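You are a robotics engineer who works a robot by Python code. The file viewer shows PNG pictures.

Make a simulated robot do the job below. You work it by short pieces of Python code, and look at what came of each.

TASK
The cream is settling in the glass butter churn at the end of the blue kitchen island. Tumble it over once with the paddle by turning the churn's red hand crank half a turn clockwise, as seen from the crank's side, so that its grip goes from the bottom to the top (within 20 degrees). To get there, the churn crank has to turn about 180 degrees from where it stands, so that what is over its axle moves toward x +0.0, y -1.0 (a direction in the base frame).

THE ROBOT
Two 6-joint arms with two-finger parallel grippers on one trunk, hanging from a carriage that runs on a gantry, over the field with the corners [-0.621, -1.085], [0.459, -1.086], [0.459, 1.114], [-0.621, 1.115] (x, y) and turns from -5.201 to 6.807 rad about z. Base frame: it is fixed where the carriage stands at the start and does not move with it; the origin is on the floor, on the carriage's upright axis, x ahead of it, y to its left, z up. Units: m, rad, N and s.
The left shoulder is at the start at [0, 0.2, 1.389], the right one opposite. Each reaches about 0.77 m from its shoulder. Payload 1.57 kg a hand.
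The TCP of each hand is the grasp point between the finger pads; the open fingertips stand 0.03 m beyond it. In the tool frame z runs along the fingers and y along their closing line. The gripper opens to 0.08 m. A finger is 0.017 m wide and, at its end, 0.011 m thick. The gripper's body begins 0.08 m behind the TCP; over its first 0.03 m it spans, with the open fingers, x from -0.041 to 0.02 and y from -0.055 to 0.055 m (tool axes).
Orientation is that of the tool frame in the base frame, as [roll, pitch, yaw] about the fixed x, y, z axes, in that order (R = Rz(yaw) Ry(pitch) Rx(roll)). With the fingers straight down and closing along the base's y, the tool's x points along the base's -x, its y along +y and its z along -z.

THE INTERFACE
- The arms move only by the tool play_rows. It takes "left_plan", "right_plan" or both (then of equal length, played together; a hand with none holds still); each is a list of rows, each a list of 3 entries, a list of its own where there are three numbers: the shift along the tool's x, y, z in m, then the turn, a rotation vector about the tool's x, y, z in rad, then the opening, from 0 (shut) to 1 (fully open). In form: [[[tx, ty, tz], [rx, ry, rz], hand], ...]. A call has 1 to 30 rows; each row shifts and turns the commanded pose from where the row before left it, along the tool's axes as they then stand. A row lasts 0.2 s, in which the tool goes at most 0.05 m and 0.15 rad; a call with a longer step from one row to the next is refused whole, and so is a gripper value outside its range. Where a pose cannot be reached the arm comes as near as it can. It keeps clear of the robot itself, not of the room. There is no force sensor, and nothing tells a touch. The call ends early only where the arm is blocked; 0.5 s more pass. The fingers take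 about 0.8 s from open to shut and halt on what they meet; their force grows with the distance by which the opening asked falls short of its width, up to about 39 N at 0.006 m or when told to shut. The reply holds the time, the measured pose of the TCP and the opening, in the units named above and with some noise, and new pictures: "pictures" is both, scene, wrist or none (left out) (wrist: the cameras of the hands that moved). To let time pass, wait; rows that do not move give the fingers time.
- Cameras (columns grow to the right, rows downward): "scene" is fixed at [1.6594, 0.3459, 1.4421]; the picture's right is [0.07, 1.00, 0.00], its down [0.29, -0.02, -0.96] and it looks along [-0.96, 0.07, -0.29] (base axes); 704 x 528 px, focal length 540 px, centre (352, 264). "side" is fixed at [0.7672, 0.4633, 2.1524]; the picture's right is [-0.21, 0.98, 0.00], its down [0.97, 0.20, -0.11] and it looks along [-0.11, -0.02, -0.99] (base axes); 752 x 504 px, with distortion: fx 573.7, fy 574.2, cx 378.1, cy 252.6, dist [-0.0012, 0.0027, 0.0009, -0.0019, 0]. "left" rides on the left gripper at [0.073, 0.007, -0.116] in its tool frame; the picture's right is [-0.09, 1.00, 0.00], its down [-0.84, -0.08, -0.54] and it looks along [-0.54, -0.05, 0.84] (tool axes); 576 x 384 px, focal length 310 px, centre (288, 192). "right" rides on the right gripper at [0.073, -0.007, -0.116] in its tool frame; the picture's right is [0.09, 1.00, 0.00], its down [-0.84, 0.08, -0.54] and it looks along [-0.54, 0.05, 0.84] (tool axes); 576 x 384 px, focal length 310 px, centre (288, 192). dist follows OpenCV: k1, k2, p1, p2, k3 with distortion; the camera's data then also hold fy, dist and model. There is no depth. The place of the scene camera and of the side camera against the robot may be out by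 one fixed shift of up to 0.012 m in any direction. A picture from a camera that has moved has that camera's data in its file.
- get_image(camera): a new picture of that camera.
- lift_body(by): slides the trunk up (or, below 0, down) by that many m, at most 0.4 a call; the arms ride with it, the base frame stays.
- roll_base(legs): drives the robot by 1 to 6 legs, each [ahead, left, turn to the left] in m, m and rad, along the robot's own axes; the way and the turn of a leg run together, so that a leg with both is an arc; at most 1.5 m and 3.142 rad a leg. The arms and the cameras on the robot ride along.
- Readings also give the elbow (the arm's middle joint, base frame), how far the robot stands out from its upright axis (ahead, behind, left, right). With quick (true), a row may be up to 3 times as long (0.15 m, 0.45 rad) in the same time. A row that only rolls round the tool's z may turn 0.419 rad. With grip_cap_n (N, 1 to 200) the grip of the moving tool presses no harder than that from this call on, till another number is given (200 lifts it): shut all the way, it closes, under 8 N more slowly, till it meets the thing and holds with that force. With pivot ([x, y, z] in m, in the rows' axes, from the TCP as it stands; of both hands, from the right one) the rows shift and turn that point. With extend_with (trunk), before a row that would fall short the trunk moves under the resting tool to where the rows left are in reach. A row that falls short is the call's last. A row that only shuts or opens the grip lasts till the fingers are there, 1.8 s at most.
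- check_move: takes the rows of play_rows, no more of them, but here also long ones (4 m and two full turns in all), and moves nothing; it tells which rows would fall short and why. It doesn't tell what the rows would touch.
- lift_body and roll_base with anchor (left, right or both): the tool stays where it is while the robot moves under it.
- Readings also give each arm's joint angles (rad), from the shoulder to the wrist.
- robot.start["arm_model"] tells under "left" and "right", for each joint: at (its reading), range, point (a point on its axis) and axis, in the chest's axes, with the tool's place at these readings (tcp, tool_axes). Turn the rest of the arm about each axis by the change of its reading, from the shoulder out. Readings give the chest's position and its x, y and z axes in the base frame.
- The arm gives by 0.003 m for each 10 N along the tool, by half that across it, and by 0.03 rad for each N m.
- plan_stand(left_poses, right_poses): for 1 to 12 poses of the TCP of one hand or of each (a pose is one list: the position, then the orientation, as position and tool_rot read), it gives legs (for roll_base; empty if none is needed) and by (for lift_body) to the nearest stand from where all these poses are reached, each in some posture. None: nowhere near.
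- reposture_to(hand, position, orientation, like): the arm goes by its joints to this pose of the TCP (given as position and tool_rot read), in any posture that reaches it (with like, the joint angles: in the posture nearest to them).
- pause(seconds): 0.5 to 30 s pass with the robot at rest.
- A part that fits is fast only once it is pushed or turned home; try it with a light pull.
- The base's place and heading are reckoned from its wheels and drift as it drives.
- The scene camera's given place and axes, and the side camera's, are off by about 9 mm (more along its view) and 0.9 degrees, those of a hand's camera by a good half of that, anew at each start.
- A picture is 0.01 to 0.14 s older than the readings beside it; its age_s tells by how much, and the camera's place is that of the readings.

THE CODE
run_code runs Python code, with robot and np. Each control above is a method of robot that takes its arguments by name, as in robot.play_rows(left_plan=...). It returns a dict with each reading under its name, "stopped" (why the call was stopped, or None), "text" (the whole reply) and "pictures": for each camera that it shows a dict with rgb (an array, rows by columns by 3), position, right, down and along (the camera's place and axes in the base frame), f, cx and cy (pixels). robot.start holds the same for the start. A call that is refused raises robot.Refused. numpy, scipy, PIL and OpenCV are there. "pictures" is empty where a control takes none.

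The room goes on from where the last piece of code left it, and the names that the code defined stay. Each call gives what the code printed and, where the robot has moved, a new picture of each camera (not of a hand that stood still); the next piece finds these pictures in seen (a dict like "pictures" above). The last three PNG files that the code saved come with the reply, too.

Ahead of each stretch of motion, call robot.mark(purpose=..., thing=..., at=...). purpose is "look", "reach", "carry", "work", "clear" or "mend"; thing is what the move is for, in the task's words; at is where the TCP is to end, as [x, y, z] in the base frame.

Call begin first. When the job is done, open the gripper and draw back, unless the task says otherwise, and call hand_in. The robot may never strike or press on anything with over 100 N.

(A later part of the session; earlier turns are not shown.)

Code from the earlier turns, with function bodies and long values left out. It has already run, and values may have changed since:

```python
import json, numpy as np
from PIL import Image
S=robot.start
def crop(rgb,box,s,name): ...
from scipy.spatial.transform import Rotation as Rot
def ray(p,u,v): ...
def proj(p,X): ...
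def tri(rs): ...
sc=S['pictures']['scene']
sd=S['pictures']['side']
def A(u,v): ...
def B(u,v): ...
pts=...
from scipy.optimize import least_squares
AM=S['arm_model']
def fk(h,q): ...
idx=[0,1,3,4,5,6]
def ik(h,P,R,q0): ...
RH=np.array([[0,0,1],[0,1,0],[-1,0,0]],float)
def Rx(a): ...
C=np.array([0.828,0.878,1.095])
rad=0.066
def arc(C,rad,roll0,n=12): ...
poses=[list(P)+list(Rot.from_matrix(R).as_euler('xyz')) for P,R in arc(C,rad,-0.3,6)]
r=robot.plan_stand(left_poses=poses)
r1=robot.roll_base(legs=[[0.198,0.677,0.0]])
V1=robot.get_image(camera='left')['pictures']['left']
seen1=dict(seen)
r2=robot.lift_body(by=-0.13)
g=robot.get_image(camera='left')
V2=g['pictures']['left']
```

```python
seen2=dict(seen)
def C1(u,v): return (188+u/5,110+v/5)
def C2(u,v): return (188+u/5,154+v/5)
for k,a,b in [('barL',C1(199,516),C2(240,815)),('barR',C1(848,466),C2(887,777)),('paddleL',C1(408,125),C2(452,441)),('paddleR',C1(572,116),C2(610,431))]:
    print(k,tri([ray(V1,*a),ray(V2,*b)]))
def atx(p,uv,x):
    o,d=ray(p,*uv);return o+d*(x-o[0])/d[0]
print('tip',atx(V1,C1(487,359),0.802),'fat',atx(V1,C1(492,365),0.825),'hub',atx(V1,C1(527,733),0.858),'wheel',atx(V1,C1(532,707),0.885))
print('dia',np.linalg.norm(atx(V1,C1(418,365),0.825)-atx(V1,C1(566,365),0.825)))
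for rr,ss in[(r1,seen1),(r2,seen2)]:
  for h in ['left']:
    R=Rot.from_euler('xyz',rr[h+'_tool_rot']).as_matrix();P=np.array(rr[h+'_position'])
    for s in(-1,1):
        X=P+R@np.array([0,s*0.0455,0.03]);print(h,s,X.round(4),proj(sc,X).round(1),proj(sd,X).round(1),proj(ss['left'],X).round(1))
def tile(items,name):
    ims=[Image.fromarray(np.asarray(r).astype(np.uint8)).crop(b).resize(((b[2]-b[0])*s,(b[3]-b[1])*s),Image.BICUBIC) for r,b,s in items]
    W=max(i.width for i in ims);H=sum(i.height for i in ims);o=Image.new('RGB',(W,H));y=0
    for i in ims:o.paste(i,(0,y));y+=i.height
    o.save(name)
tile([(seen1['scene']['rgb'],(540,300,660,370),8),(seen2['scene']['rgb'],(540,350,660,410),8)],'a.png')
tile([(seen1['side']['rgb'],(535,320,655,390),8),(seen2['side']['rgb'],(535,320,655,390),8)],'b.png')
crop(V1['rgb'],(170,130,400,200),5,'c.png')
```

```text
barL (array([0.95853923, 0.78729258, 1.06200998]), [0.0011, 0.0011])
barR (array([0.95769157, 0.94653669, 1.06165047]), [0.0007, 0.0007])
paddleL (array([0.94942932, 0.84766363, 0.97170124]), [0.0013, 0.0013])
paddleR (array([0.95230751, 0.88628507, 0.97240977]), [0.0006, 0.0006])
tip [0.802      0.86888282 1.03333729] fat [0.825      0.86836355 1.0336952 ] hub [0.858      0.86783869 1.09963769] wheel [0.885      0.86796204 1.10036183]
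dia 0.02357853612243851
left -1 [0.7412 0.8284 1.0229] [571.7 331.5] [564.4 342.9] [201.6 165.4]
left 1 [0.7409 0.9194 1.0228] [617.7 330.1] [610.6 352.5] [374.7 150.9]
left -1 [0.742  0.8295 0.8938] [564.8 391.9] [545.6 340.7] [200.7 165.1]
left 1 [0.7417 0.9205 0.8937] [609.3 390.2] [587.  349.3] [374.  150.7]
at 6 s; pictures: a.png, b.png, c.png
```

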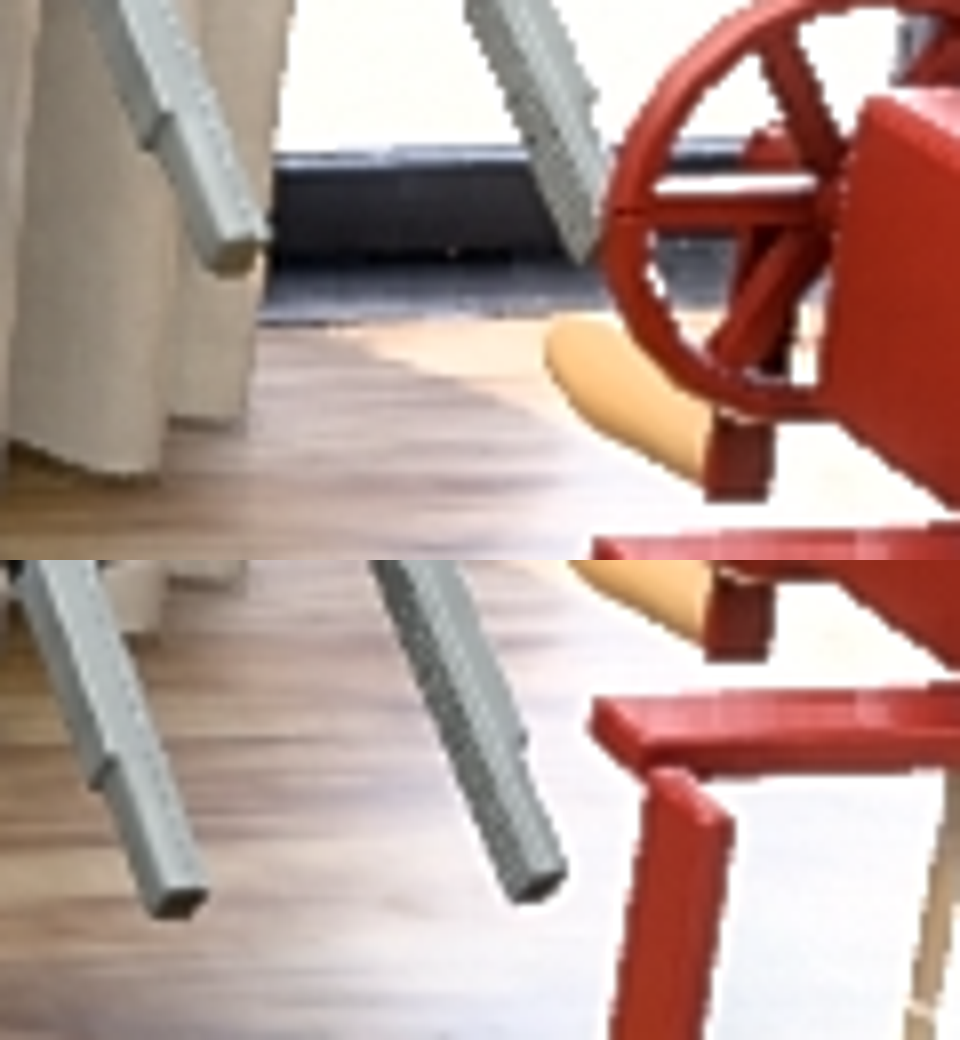

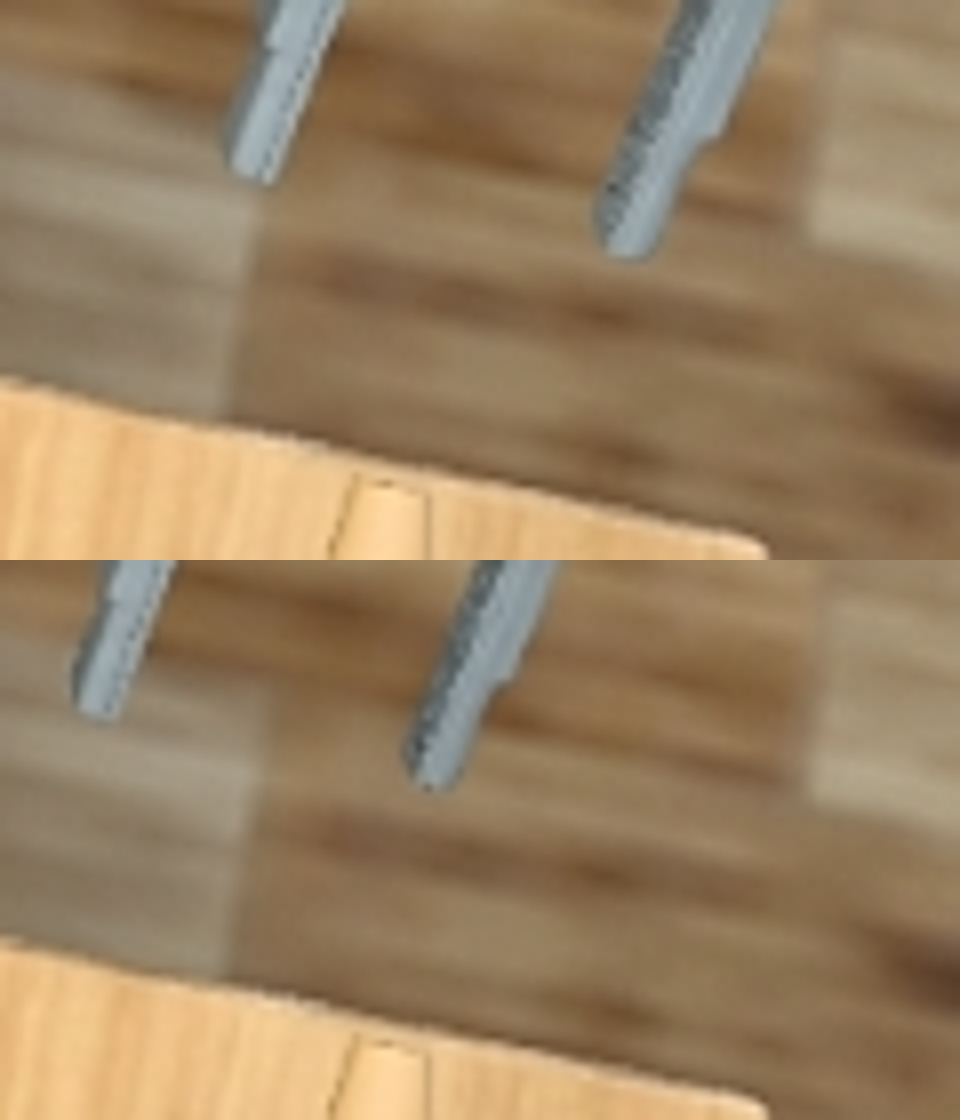

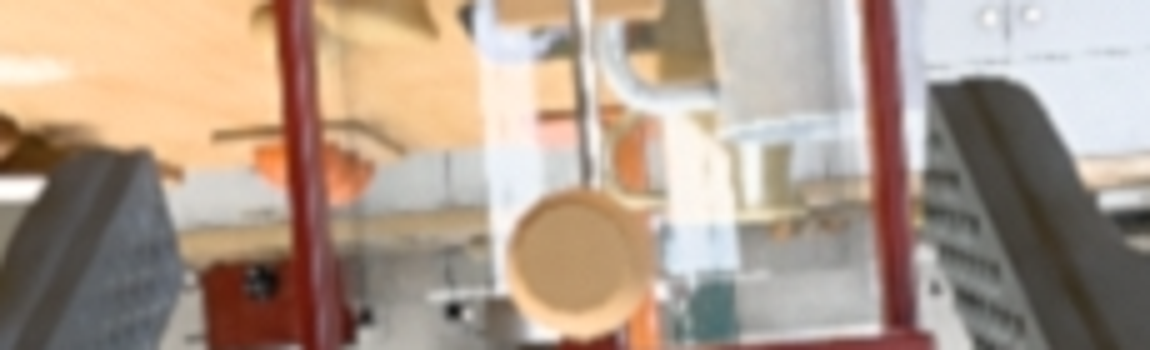

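```python
for k in ['tip','gripbase','hubend','wheelL','barcorner']:
    a,b=pts[k]
    if k=='tip': a=(600+125/10,285+585/10); 
    X,e=tri([ray(sc,a[0]+2.1,a[1]-0.5),ray(sd,b[0]-1.8,b[1]+2.1)]);print(k,X.round(4),e)
print(g['text'])
def pose(r,h='left'): return np.array(r[h+'_position']),Rot.from_euler('xyz',r[h+'_tool_rot']).as_matrix()
def rows_from(P,R,wps):
    out=[]
    for p,r,o in wps:
        out.append([(R.T@(p-P)).tolist(),Rot.from_matrix(R.T@r).as_rotvec().tolist(),float(o)]);P,R=p,r
    return out
def slerp(R0,R1,t): return R0@Rot.from_rotvec(t*Rot.from_matrix(R0.T@R1).as_rotvec()).as_matrix()
roll0=-0.27
P0,R0=pose(r2);P0=np.array([0.7162,0.8745,0.9095])
G=np.array([0.828,0.873,1.0305]);RG=Rx(roll0)@RH
PRE=G-np.array([0.063,0,0])
n=8;w=[]
for i in range(1,n+1):
    t=i/n;s=0.5*t+0.5*(3*t*t-2*t**3)
    ctrl=np.array([0.725,0.873,1.025])
    p=(1-s)**2*P0+2*s*(1-s)*ctrl+s*s*PRE
    w.append((p,slerp(R0,RG,s),1-0.4*s))
rows_pre=rows_from(P0,R0,w)
print([(round(np.linalg.norm(a),3),round(np.linalg.norm(b),3)) for a,b,c in rows_pre])
Cc=G+np.array([0,0,0.066])
full=w+[(G,RG,0.6)]+[(p,r,0.6) for p,r in arc(Cc,0.066,roll0,16)[1:]]
full.append((full[-1][0]-np.array([0.09,0,0]),full[-1][1],0.6))
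print(robot.check_move(left_plan=rows_from(P0,R0,full))['text'])
q=np.array(r2['left_joint angles'])
for p,r,o in full:
    q,e=ik('left',p-np.array(r2['chest position']),r,q);print(q.round(2),round(e,4))
```

```text
tip [0.8085 0.8746 1.0286] [0.0004, 0.0004]
gripbase [0.8681 0.8719 1.0336] [0.0, 0.0]
hubend [0.867  0.8743 1.0966] [0.0005, 0.0005]
wheelL [0.8899 0.8266 1.0968] [0.001, 0.001]
barcorner [0.9504 0.794  1.0576] [0.0017, 0.0017]
taken
[(np.float64(0.019), np.float64(0.052)), (np.float64(0.024), np.float64(0.074)), (np.float64(0.025), np.float64(0.089)), (np.float64(0.022), np.float64(0.096)), (np.float64(0.018), np.float64(0.096)), (np.float64(0.014), np.float64(0.089)), (np.float64(0.01), np.float64(0.074)), (np.float64(0.007), np.float64(0.052))]
every row is in reach
[ 0.    0.22  0.    1.79  0.01 -0.95  0.02] 0.0
[ 0.01  0.22  0.    1.84  0.02 -0.93  0.04] 0.0
[ 0.01  0.22  0.    1.87  0.03 -0.89  0.07] 0.0
[ 0.01  0.23  0.    1.87  0.04 -0.81  0.1 ] 0.0
[ 0.01  0.23  0.    1.85  0.04 -0.71  0.14] 0.0
[ 0.01  0.24  0.    1.8   0.03 -0.59  0.19] 0.0
[ 0.    0.26  0.    1.74  0.02 -0.47  0.23] 0.0
[-0.    0.27  0.    1.68 -0.   -0.38  0.27] 0.0
[-0.    0.48  0.    1.33 -0.   -0.25  0.27] 0.0
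[ 0.03  0.48  0.    1.34  0.12 -0.25 -0.05] 0.0
[ 0.06  0.49  0.    1.35  0.23 -0.27 -0.35] 0.0
[ 0.09  0.49  0.    1.36  0.31 -0.3  -0.62] 0.0
[ 0.11  0.5   0.    1.38  0.35 -0.33 -0.85] 0.0
[ 0.13  0.51  0.    1.41  0.37 -0.37 -1.06] 0.0
[ 0.15  0.53  0.    1.43  0.38 -0.41 -1.25] 0.0
[ 0.16  0.54  0.    1.46  0.36 -0.46 -1.43] 0.0
[ 0.16  0.55  0.    1.49  0.34 -0.5  -1.6 ] 0.0
[ 0.16  0.57  0.    1.52  0.31 -0.54 -1.76] 0.0
[ 0.15  0.58  0.    1.55  0.27 -0.58 -1.92] 0.0
[ 0.13  0.6   0.    1.58  0.23 -0.62 -2.08] 0.0
[ 0.11  0.61  0.    1.6   0.19 -0.65 -2.24] 0.0
[ 0.09  0.62  0.    1.62  0.14 -0.68 -2.39] 0.0
[ 0.06  0.63  0.    1.64  0.1  -0.69 -2.55] 0.0
[ 0.03  0.63  0.    1.64  0.05 -0.71 -2.71] 0.0
[-0.    0.63  0.    1.65 -0.   -0.71 -2.87] 0.0
[-0.    0.4   0.    2.1  -0.   -0.93 -2.87] 0.0
at 6 s; pictures: scene, side
```

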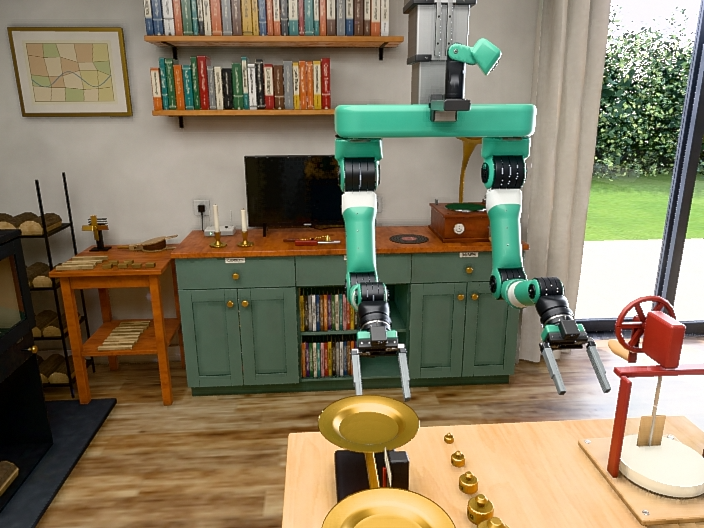

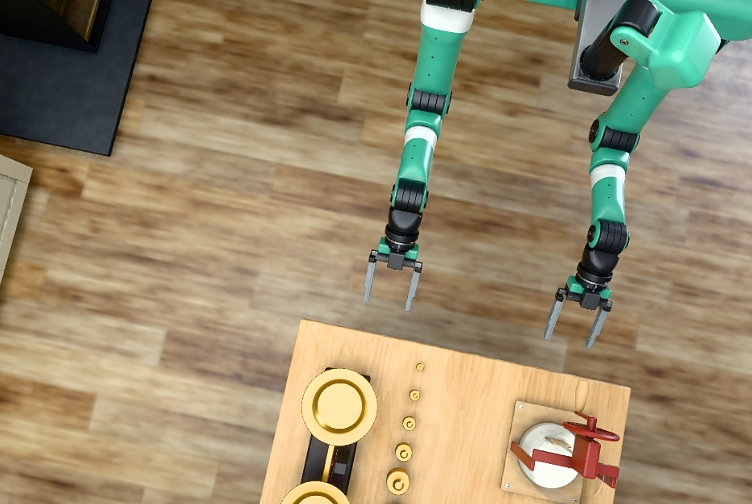

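```python
robot.mark(purpose="reach",thing="the red hand crank's grip",at=PRE.tolist())
r3=robot.play_rows(left_plan=rows_pre)
print(r3['text'])
V3=robot.get_image(camera='left')['pictures']['left']
sc3=robot.get_image(camera='scene')['pictures']['scene'];sd3=robot.get_image(camera='side')['pictures']['side']
print({a:b for a,b in V3.items() if a!='rgb'})
crop(V3['rgb'],(188,70,388,270),5,'a.png')
tile([(sc3['rgb'],(550,295,680,375),8),(sd3['rgb'],(520,345,650,445),8)],'b.png')
```

```text
time_s: 8.1
left_position: [0.7639, 0.8721, 1.0299]
left_tool_rot: [-1.587, 1.3, -1.587]
left_grip_width: 0.0481
left_joint angles: [-0.003, 0.271, 0.0, 1.677, 0.002, -0.38, 0.271]
left_elbow: [0.3107, 0.8731, 0.978]
right_position: [0.7183, 0.475, 0.9098]
right_tool_rot: [-3.141, 1.008, -3.138]
right_grip_width: 0.08
right_joint angles: [0.0, 0.223, 0.0, 1.74, 0.0, -0.958, 0.0]
right_elbow: [0.2977, 0.4752, 0.9707]
left joints allow a turn about the tool's z of: [3.316, -2.793]
trunk travel left (down, up): [-0.418, 0.218]
robot x, y, heading: [0.199, 0.6729, 0.001]
stands out: [0.599, 0.094, 0.263, 0.263]
chest position: [0.1965, 0.6737, 1.2585]
chest axes: [[1.0, 0.0029, 0.0], [-0.0029, 1.0, 0.0], [0.0, 0.0, 1.0]]
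{'position': array([0.6492, 0.8607, 0.9595]), 'right': array([-0.0011,  0.9838, -0.1794]), 'down': array([-0.5388,  0.1506,  0.8288]), 'along': array([0.8424, 0.0975, 0.5299]), 'f': 309.6, 'cx': 288.0, 'cy': 192.0, 'age_s': 0.114}
at 8 s; pictures: scene, left, side, a.png, b.png
```

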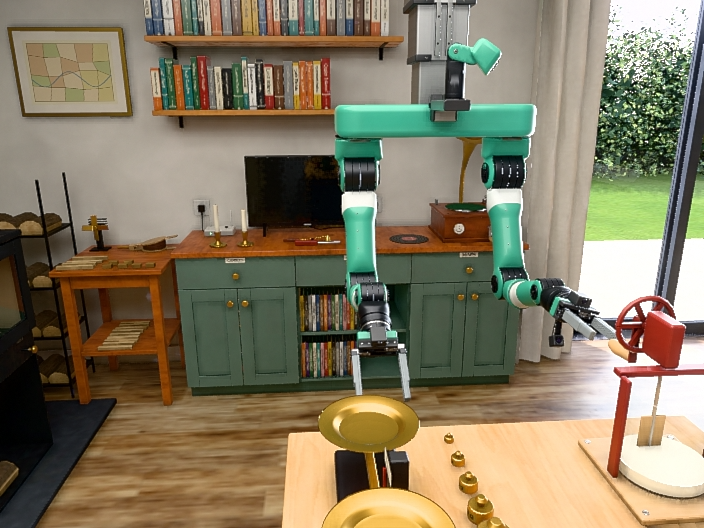

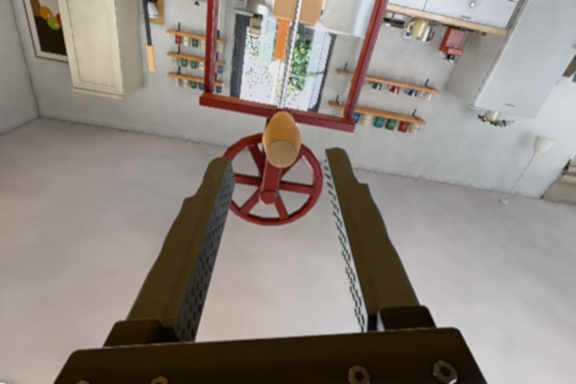

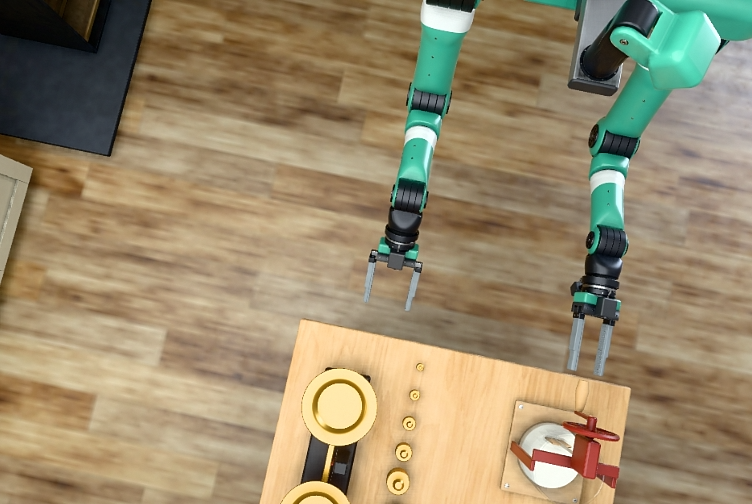

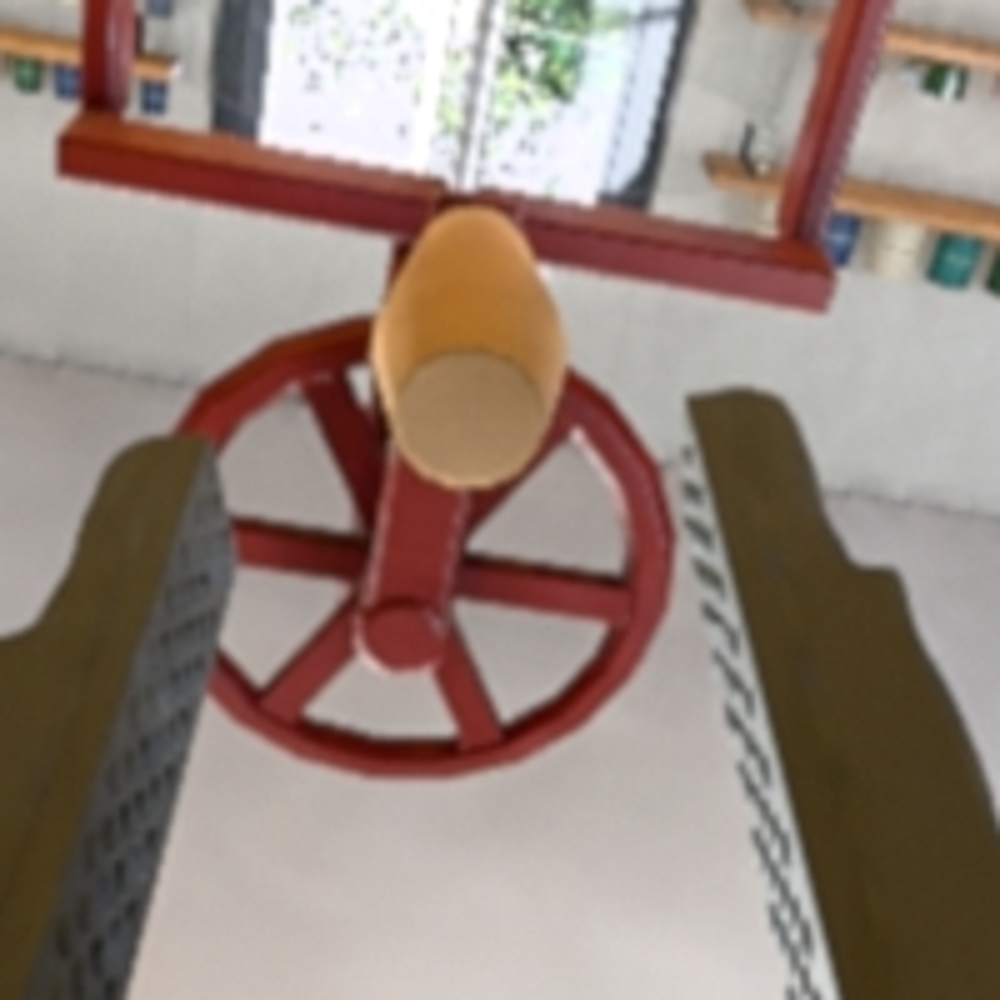

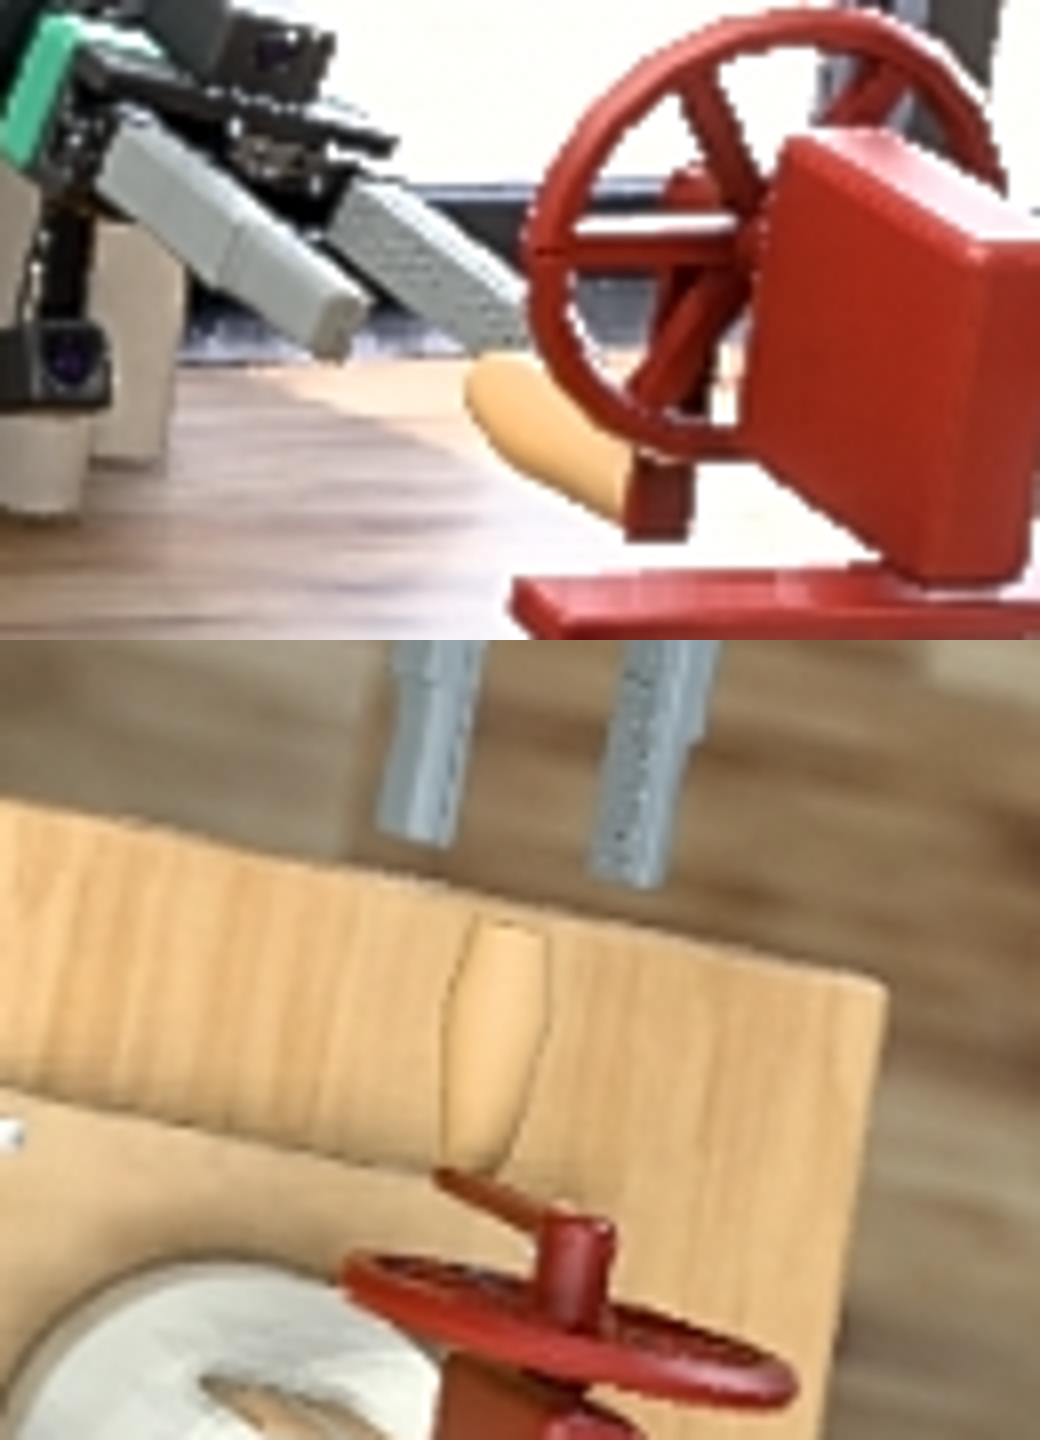

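```python
def C3(u,v): return (188+u/5,70+v/5)
Ts=[pose(r1),pose(r2),pose(r3)];Vs=[V1,V2,V3]
# nominal camera in tool frame
P3,R3=pose(r3)
cams=[(T[1].T@(V['position']-T[0]),T[1].T@np.array([V['right'],V['down'],V['along']]).T) for T,V in zip(Ts,Vs)]
cp=np.mean([c[0] for c in cams],0);cR=Rot.from_matrix([c[1] for c in cams]).mean().as_matrix();print(cp)
names=['tip','hub','barL','barR','wheel','padL','padR']
X0=np.array([[0.808,0.873,1.03],[0.863,0.873,1.097],[0.952,0.793,1.058],[0.952,0.952,1.058],[0.888,0.873,1.097],[0.95,0.852,0.97],[0.95,0.89,0.97]])
obs=[(0,'tip',C1(487,359)),(0,'hub',C1(527,733)),(0,'barL',C1(199,516)),(0,'barR',C1(848,466)),(0,'wheel',C1(532,707)),(0,'padL',C1(408,125)),(0,'padR',C1(572,116)),
(1,'barL',C2(240,815)),(1,'barR',C2(887,777)),(1,'padL',C2(452,441)),(1,'padR',C2(610,431)),
(2,'tip',C3(473,418)),(2,'hub',C3(400,636)),(2,'barL',C3(58,174)),(2,'barR',C3(828,310))]
fobs=[([0.007,-0.024,0.03],C3(207,437)),([0.007,0.024,0.03],C3(688,398)),([0.007,-0.04,0.03],(200,160)),([0.007,0.04,0.03],(356,146.5))]
def tipw(r,s,wd): P,R=pose(r);return P+R@np.array([0,s*(wd/2+0.0055),0.03])
fx=[('sc',tipw(r1,-1,.08),(569.8,331.9)),('sc',tipw(r2,-1,.08),(562.5,392.9)),('sc',tipw(r2,1,.08),(607.1,390.4)),('sc',tipw(r3,-1,.048),(550+340/8,295+328/8)),
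('sd',tipw(r1,-1,.08),(566.2,341.3)),('sd',tipw(r1,1,.08),(612.8,350.4)),('sd',tipw(r2,-1,.08),(547,338.3)),('sd',tipw(r2,1,.08),(588.5,347)),
('sd',tipw(r3,-1,.048),(520+415/8,345+200/8)),('sd',tipw(r3,1,.048),(520+625/8,345+242/8))]
fo=[('sc','tip',(612.3,343.3)),('sd','tip',(520+513/8,345+283/8)),('sd','hub',(520+578/8,345+580/8)),('sc','barL',A(203,437)),('sd','barL',B(305,597)),('sd','barR',B(905,732))]
def mod(p,d):
    Rm=Rot.from_rotvec(d[3:]).as_matrix();q=dict(p);q['position']=p['position']+d[:3]
    for k in('right','down','along'):q[k]=Rm@p[k]
    return q
def hc(P,R,d):
    Rc=R@Rot.from_rotvec(d[3:]).as_matrix()@cR
    return dict(position=P+R@(cp+d[:3]),right=Rc[:,0],down=Rc[:,1],along=Rc[:,2],f=309.6,cx=288,cy=192)
def res(x):
    d=x[:6];F={'sc':mod(sc,x[6:12]),'sd':mod(sd,x[12:18])};X=x[18:].reshape(-1,3);o=[]
    for i,k,uv in obs:o+=list((proj(hc(*Ts[i],d),X[names.index(k)])-uv)/0.8)
    for Xt,uv in fobs:o+=list((proj(hc(np.zeros(3),np.eye(3),d),Xt)-uv)/np.array([1,2]))
    for c,Xw,uv in fx:o+=list((proj(F[c],Xw)-uv)/0.7)
    for c,k,uv in fo:o+=list((proj(F[c],X[names.index(k)])-uv)/0.7)
    o+=list(d[:3]/0.004)+list(d[3:]/0.007)
    for j in(6,12):o+=list(x[j:j+3]/0.009)+list(x[j+3:j+6]/0.012)
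    o+=list((X-X0).ravel()/0.02)
    return np.array(o)
s=least_squares(res,np.r_[np.zeros(18),X0.ravel()]);dH=s.x[:6];dSC=s.x[6:12];dSD=s.x[12:18]
print(s.x[:18].reshape(3,6).round(4));XX=dict(zip(names,s.x[18:].reshape(-1,3)))
for k in names:print(k,XX[k].round(4))
print(res(s.x).round(1))
```

```text
[ 0.07202779  0.00774312 -0.11531183]
[[ 0.0051  0.003   0.0006 -0.0075 -0.0061 -0.0026]
 [-0.0029  0.0003  0.0008  0.0023 -0.0014 -0.0031]
 [ 0.0016 -0.0003 -0.0012 -0.0012 -0.0054  0.0068]]
tip [0.809  0.8739 1.0298]
hub [0.867  0.8732 1.0995]
barL [0.9509 0.7951 1.0589]
barR [0.951  0.9525 1.0594]
wheel [0.8877 0.8738 1.0988]
padL [0.9488 0.8539 0.9696]
padR [0.9511 0.8926 0.9704]
[ 0.2 -0.5  0.1  0.2  0.5 -0.6  0.7 -0.1 -0.  -0.   0.7 -0.   0.  -0.  -0.2  1.6  0.3  1.2 -0.7  0.  -0.   0.  -0.4  0.2 -0.  -0.2 -0.8 -1.2 -0.2 -1.   1.9
  0.1 -1.8  0.1  1.   0.1 -0.8  0.3 -0.   0.1  0.3 -0.6  0.1  0.5 -0.3  0.2 -0.1 -1.2 -0.6 -0.1  0.4 -0.1  0.3  0.2 -0.4 -0.2 -0.4  0.2 -0.  -0.1  0.4  0.4
 -0.1 -0.1 -0.  -0.1  1.2  0.7 -0.7  0.2  1.3  0.7  0.2 -1.1 -0.9 -0.4 -0.3  0.   0.1  0.2 -0.1 -0.3  0.2 -0.  -0.1 -0.1 -0.5  0.6  0.1  0.  -0.   0.2  0.
  0.1 -0.1  0.1  0.  -0.1  0.   0.1 -0.   0.   0.1 -0.1  0.1 -0.   0.1  0.1  0. ]
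at 8 s; pictures: none, as the robot has not moved
```

```python
G=np.array([0.828,0.8738,1.030])
Pc=np.array([0.7643,0.8724,1.030])
w=[(Pc+(G-Pc)*t,RG,0.6) for t in (0.25,0.6,0.87,1.0)]+[(G,RG,0.0)]
robot.mark(purpose="reach",thing="the red hand crank's grip",at=G.tolist())
r4=robot.play_rows(left_plan=rows_from(Pc,RG,w),grip_cap_n=20)
print(r4['text'])
V4=robot.get_image(camera='left')['pictures']['left']
sc4=robot.get_image(camera='scene')['pictures']['scene'];sd4=robot.get_image(camera='side')['pictures']['side']
crop(V4['rgb'],(178,110,378,330),5,'a.png')
tile([(sc4['rgb'],(560,295,690,375),8),(sd4['rgb'],(520,345,650,445),8)],'b.png')
H4=hc(*pose(r4),dH)
print('tip',proj(H4,XX['tip']),'hub',proj(H4,XX['hub']))
```

```text
time_s: 10.8
left_position: [0.8273, 0.8746, 1.0304]
left_tool_rot: [-1.583, 1.3, -1.58]
left_grip_width: 0.0246
left_joint angles: [0.002, 0.489, 0.0, 1.325, 0.021, -0.246, 0.251]
left_elbow: [0.3651, 0.8717, 1.0084]
right_position: [0.7183, 0.475, 0.9097]
right_tool_rot: [-3.141, 1.008, -3.138]
right_grip_width: 0.08
right_joint angles: [0.0, 0.223, 0.0, 1.74, 0.0, -0.958, 0.0]
right_elbow: [0.2977, 0.4752, 0.9707]
left joints allow a turn about the tool's z of: [3.316, -2.793]
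trunk travel left (down, up): [-0.418, 0.218]
robot x, y, heading: [0.199, 0.6729, 0.001]
stands out: [0.663, 0.094, 0.263, 0.263]
chest position: [0.1965, 0.6737, 1.2585]
chest axes: [[1.0, 0.0029, 0.0], [-0.0029, 1.0, 0.0], [0.0, 0.0, 1.0]]
tip [275.22956238 221.86085003] hub [259.87952515 248.1239093 ]
at 11 s; pictures: scene, left, side, a.png, b.png
```

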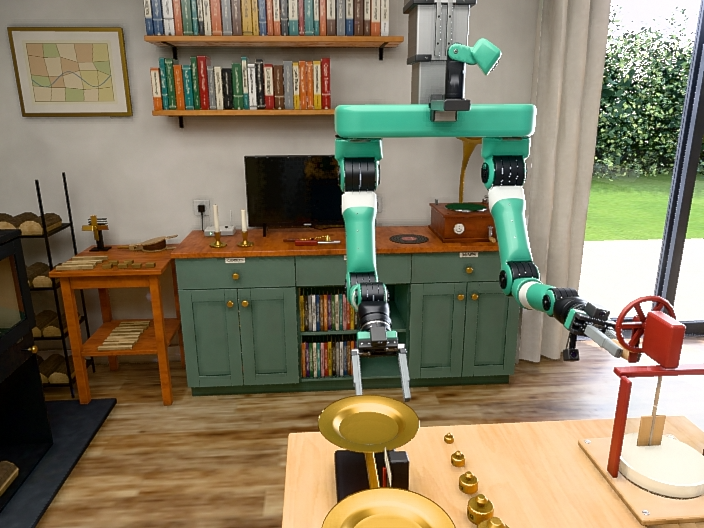

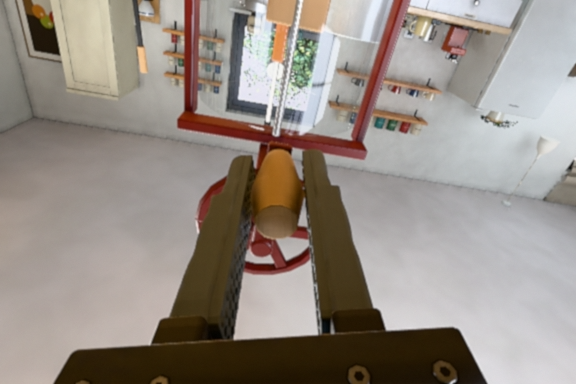

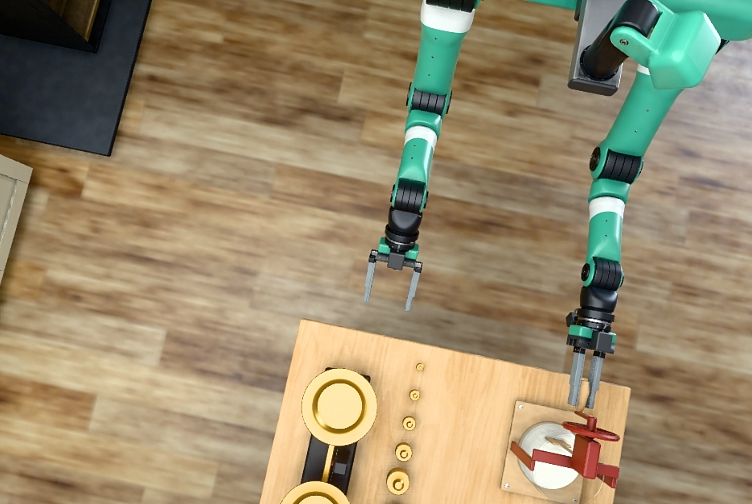

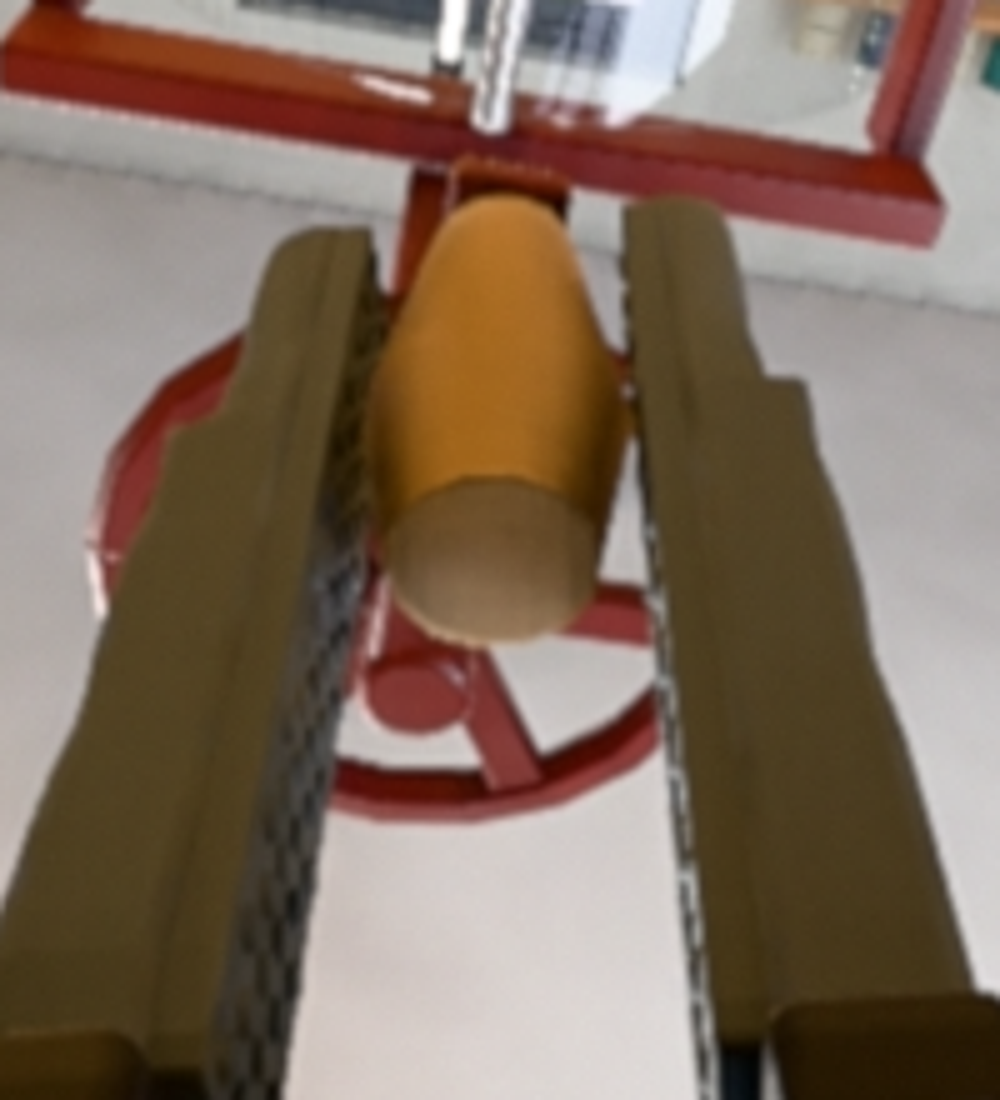

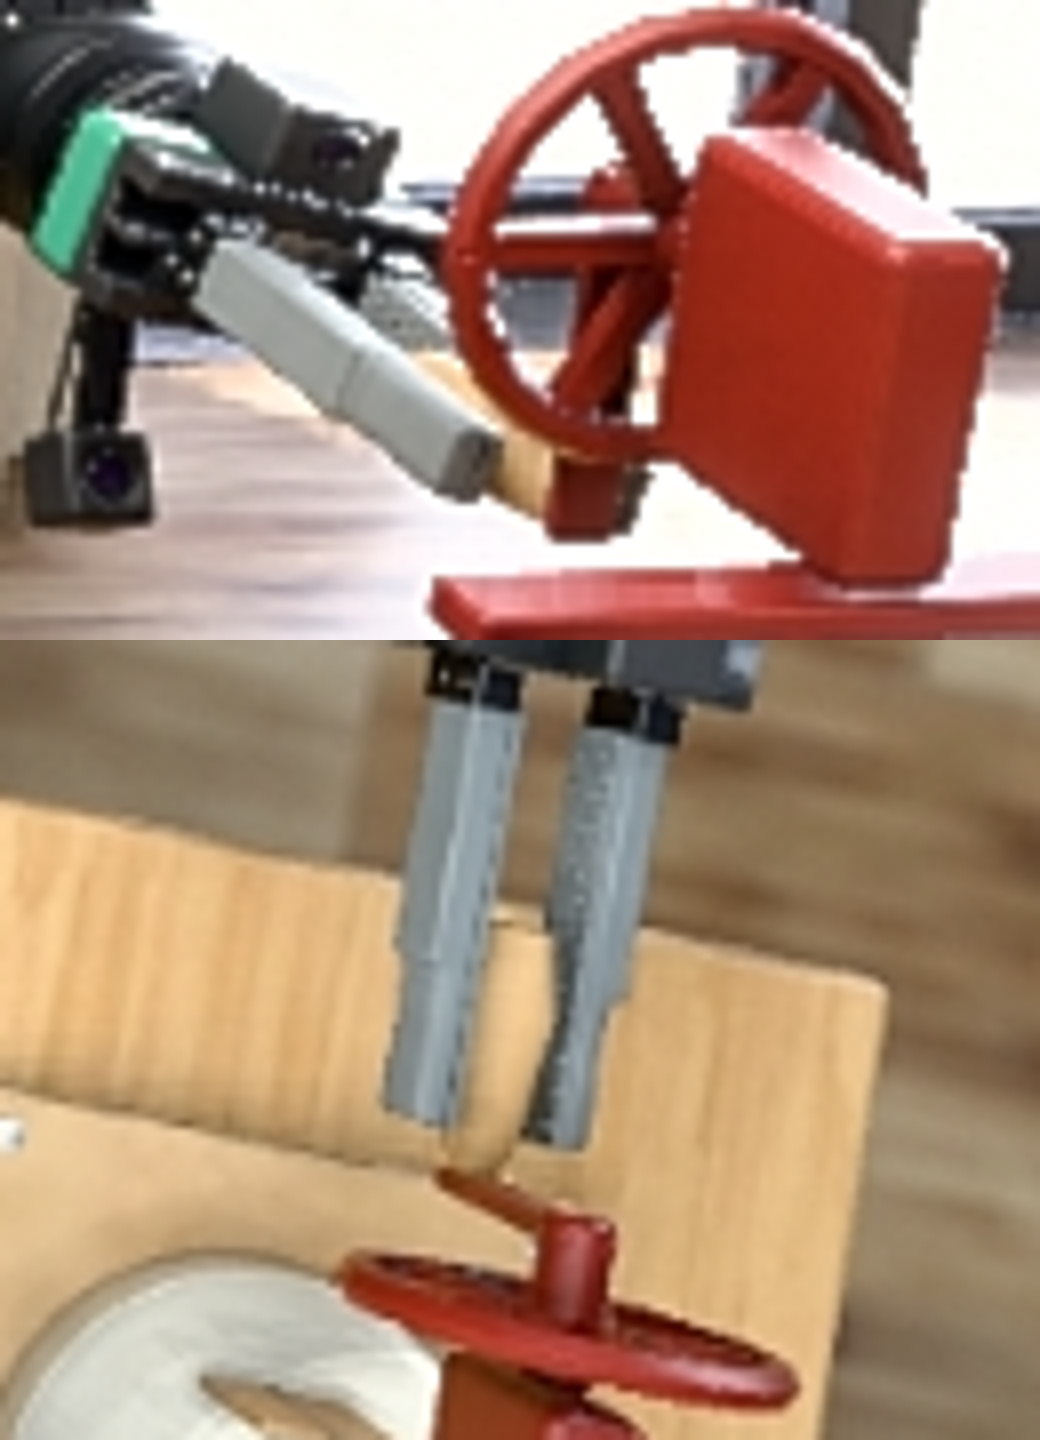

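```python
rad=0.0685
Cc=G+np.array([0,0,rad])
wt=np.array([0.35,0.7]+[1]*20+[0.75,0.5,0.25]);ang=np.cumsum(wt)/wt.sum()*np.pi
w=[(Cc+Rx(a)@np.array([0,0,-rad]),Rx(a)@RG,0.0) for a in ang]
rows_turn=rows_from(G,RG,w)
ck=robot.check_move(left_plan=rows_turn);print(ck['text'],w[11][0],w[-1][0])
assert 'every row' in ck['text']
robot.mark(purpose="work",thing="the churn's red hand crank",at=w[-1][0].tolist())
r5=robot.play_rows(left_plan=rows_turn)
print(r5['stopped'],r5['text'])
V5=robot.get_image(camera='left')['pictures']['left']
sc5=robot.get_image(camera='scene')['pictures']['scene'];sd5=robot.get_image(camera='side')['pictures']['side']
crop(V5['rgb'],(178,110,378,330),5,'a.png')
tile([(sc5['rgb'],(574,250,704,375),7),(sd5['rgb'],(530,355,670,455),7)],'b.png')
```

```text
every row is in reach [0.828      0.94226635 1.09635313] [0.828  0.8738 1.167 ]
None time_s: 16.2
left_position: [0.8279, 0.8745, 1.1697]
left_tool_rot: [1.566, -1.308, 1.575]
left_grip_width: 0.0246
left_joint angles: [0.0, 0.649, 0.0, 1.649, 0.005, -0.726, -2.883]
left_elbow: [0.4027, 0.8751, 1.0385]
right_position: [0.7185, 0.4753, 0.9098]
right_tool_rot: [-3.141, 1.008, -3.14]
right_grip_width: 0.08
right_joint angles: [0.0, 0.223, 0.0, 1.74, 0.0, -0.958, 0.0]
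right_elbow: [0.2977, 0.4752, 0.9707]
left joints allow a turn about the tool's z of: [0.0, -5.76]
trunk travel left (down, up): [-0.418, 0.218]
robot x, y, heading: [0.199, 0.6729, 0.001]
stands out: [0.663, 0.094, 0.263, 0.263]
chest position: [0.1966, 0.6739, 1.2585]
chest axes: [[1.0, 0.003, 0.0001], [-0.003, 1.0, 0.0002], [-0.0001, -0.0002, 1.0]]
at 16 s; pictures: scene, left, side, a.png, b.png
```

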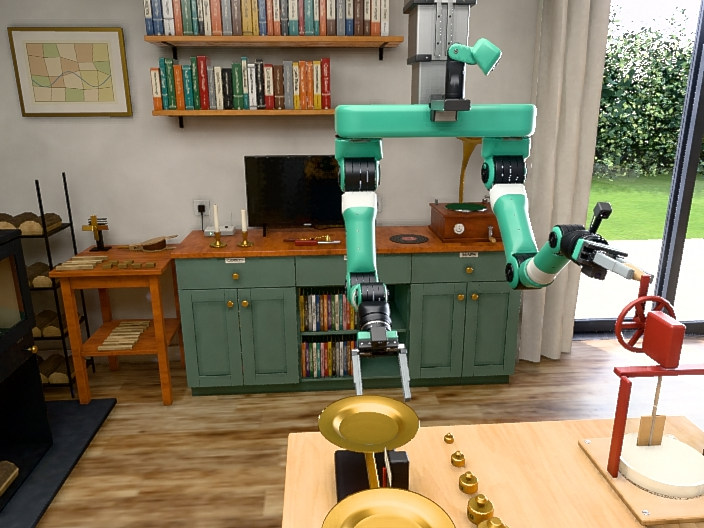

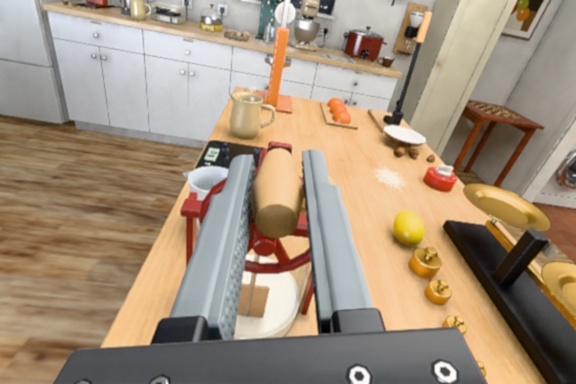

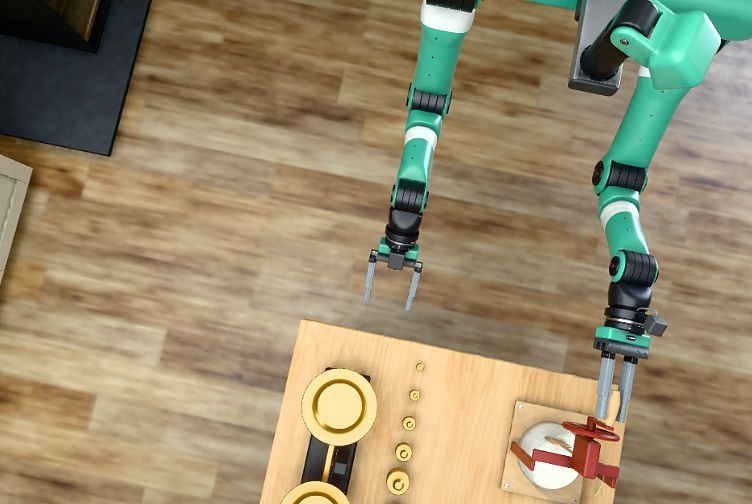

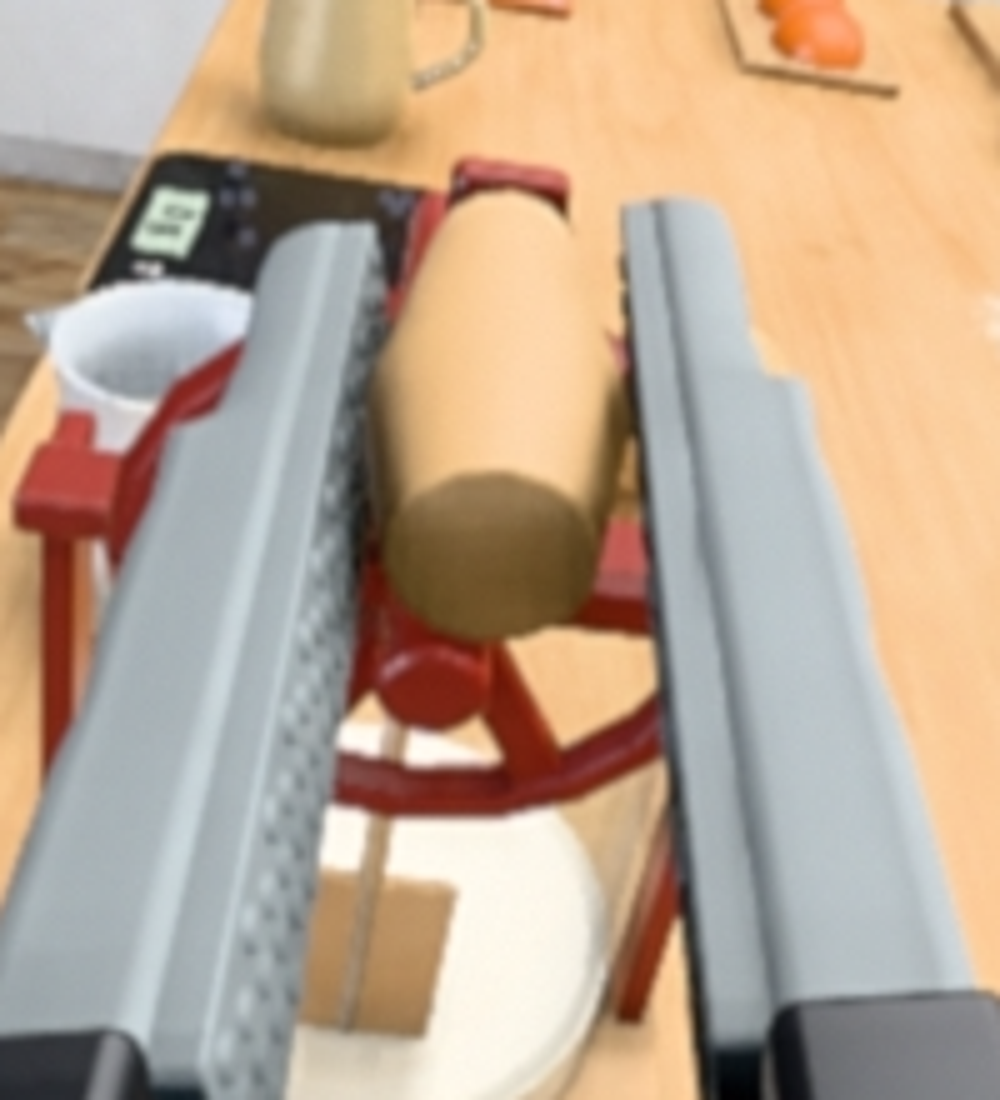

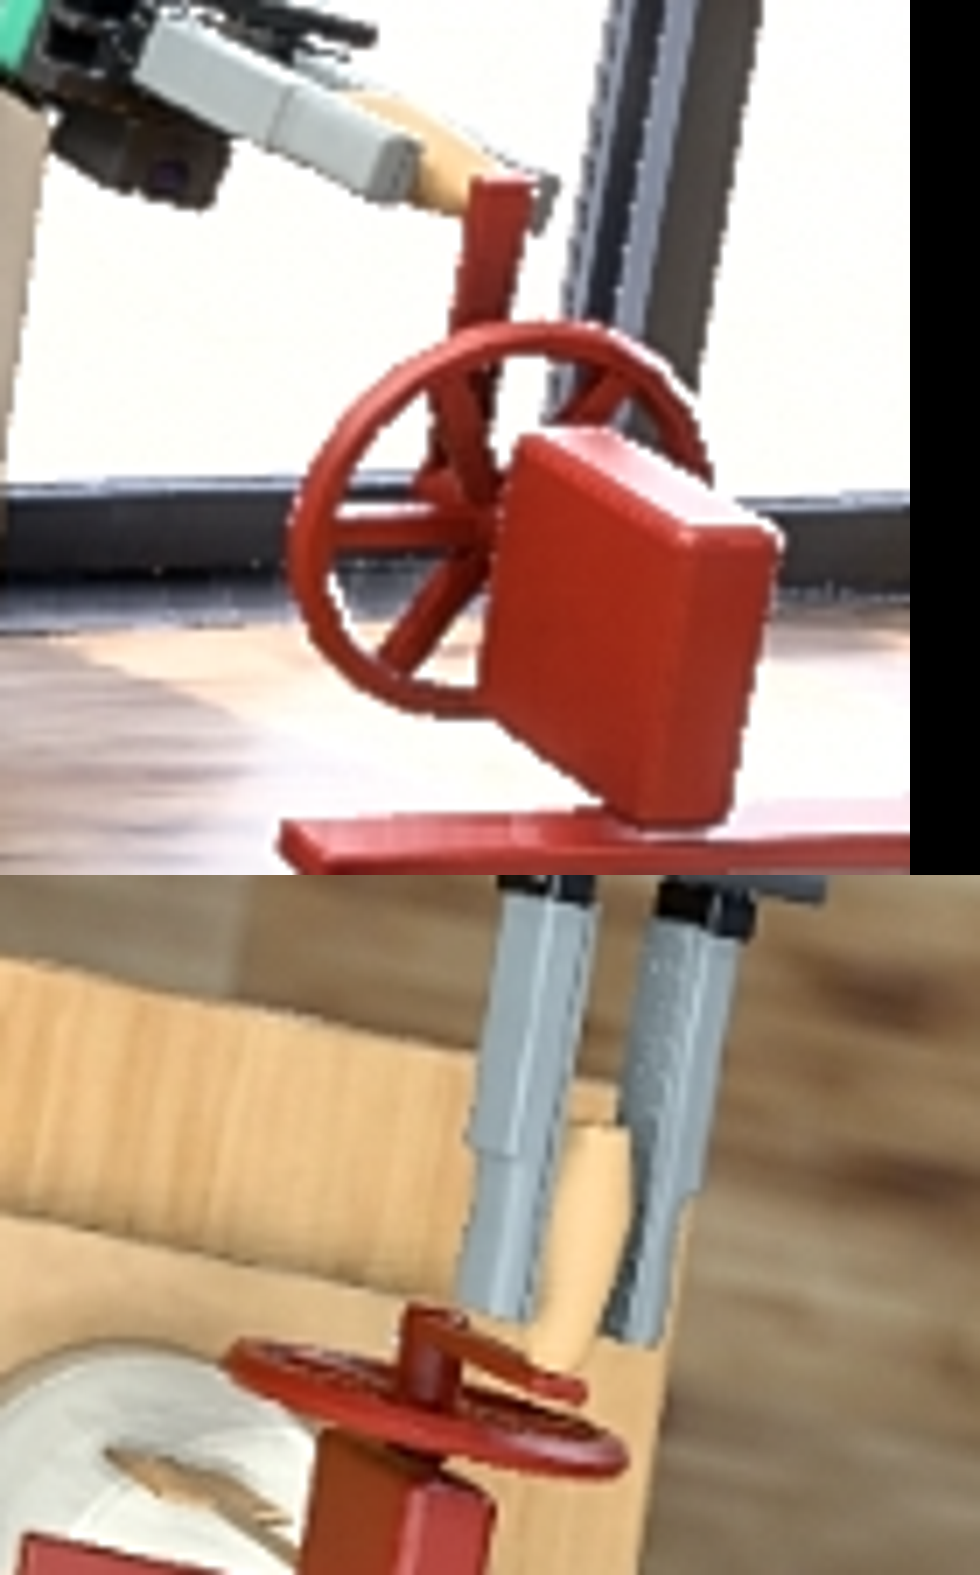

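```python
PT,RT=w[-1][0],w[-1][1]
w2=[(PT,RT,0.6)]+[(PT+np.array([-dx,0,-dz]),RT,o) for dx,dz,o in [(0.012,0,0.75),(0.038,0,0.9),(0.068,0.005,1),(0.095,0.017,1),(0.11,0.028,1)]]
rows_out=rows_from(PT,RT,w2)
ck=robot.check_move(left_plan=rows_out);print(ck['text'])
assert 'every row' in ck['text']
robot.mark(purpose="clear",thing="the churn's red hand crank",at=w2[-1][0].tolist())
r6=robot.play_rows(left_plan=rows_out)
print(r6['stopped'],r6['text'])
V6=robot.get_image(camera='left')['pictures']['left']
sc6=robot.get_image(camera='scene')['pictures']['scene'];sd6=robot.get_image(camera='side')['pictures']['side']
crop(V6['rgb'],(188,60,388,260),5,'a.png')
tile([(sc6['rgb'],(574,250,704,375),7),(sd6['rgb'],(530,355,670,455),7)],'b.png')
```

```text
every row is in reach
None time_s: 18.1
left_position: [0.7184, 0.8721, 1.1392]
left_tool_rot: [1.574, -1.301, 1.57]
left_grip_width: 0.0802
left_joint angles: [-0.003, 0.3, 0.0, 2.147, -0.002, -0.878, -2.873]
left_elbow: [0.3174, 0.8719, 0.9797]
right_position: [0.7184, 0.475, 0.9098]
right_tool_rot: [-3.141, 1.005, -3.137]
right_grip_width: 0.08
right_joint angles: [0.0, 0.225, 0.0, 1.74, 0.0, -0.958, 0.0]
right_elbow: [0.2977, 0.4752, 0.9707]
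left joints allow a turn about the tool's z of: [0.0, -5.76]
trunk travel left (down, up): [-0.418, 0.218]
robot x, y, heading: [0.199, 0.6729, 0.001]
stands out: [0.553, 0.094, 0.263, 0.263]
chest position: [0.1965, 0.6737, 1.2585]
chest axes: [[1.0, 0.0029, 0.0], [-0.0029, 1.0, 0.0], [0.0, 0.0, 1.0]]
at 18 s; pictures: scene, left, side, a.png, b.png
```

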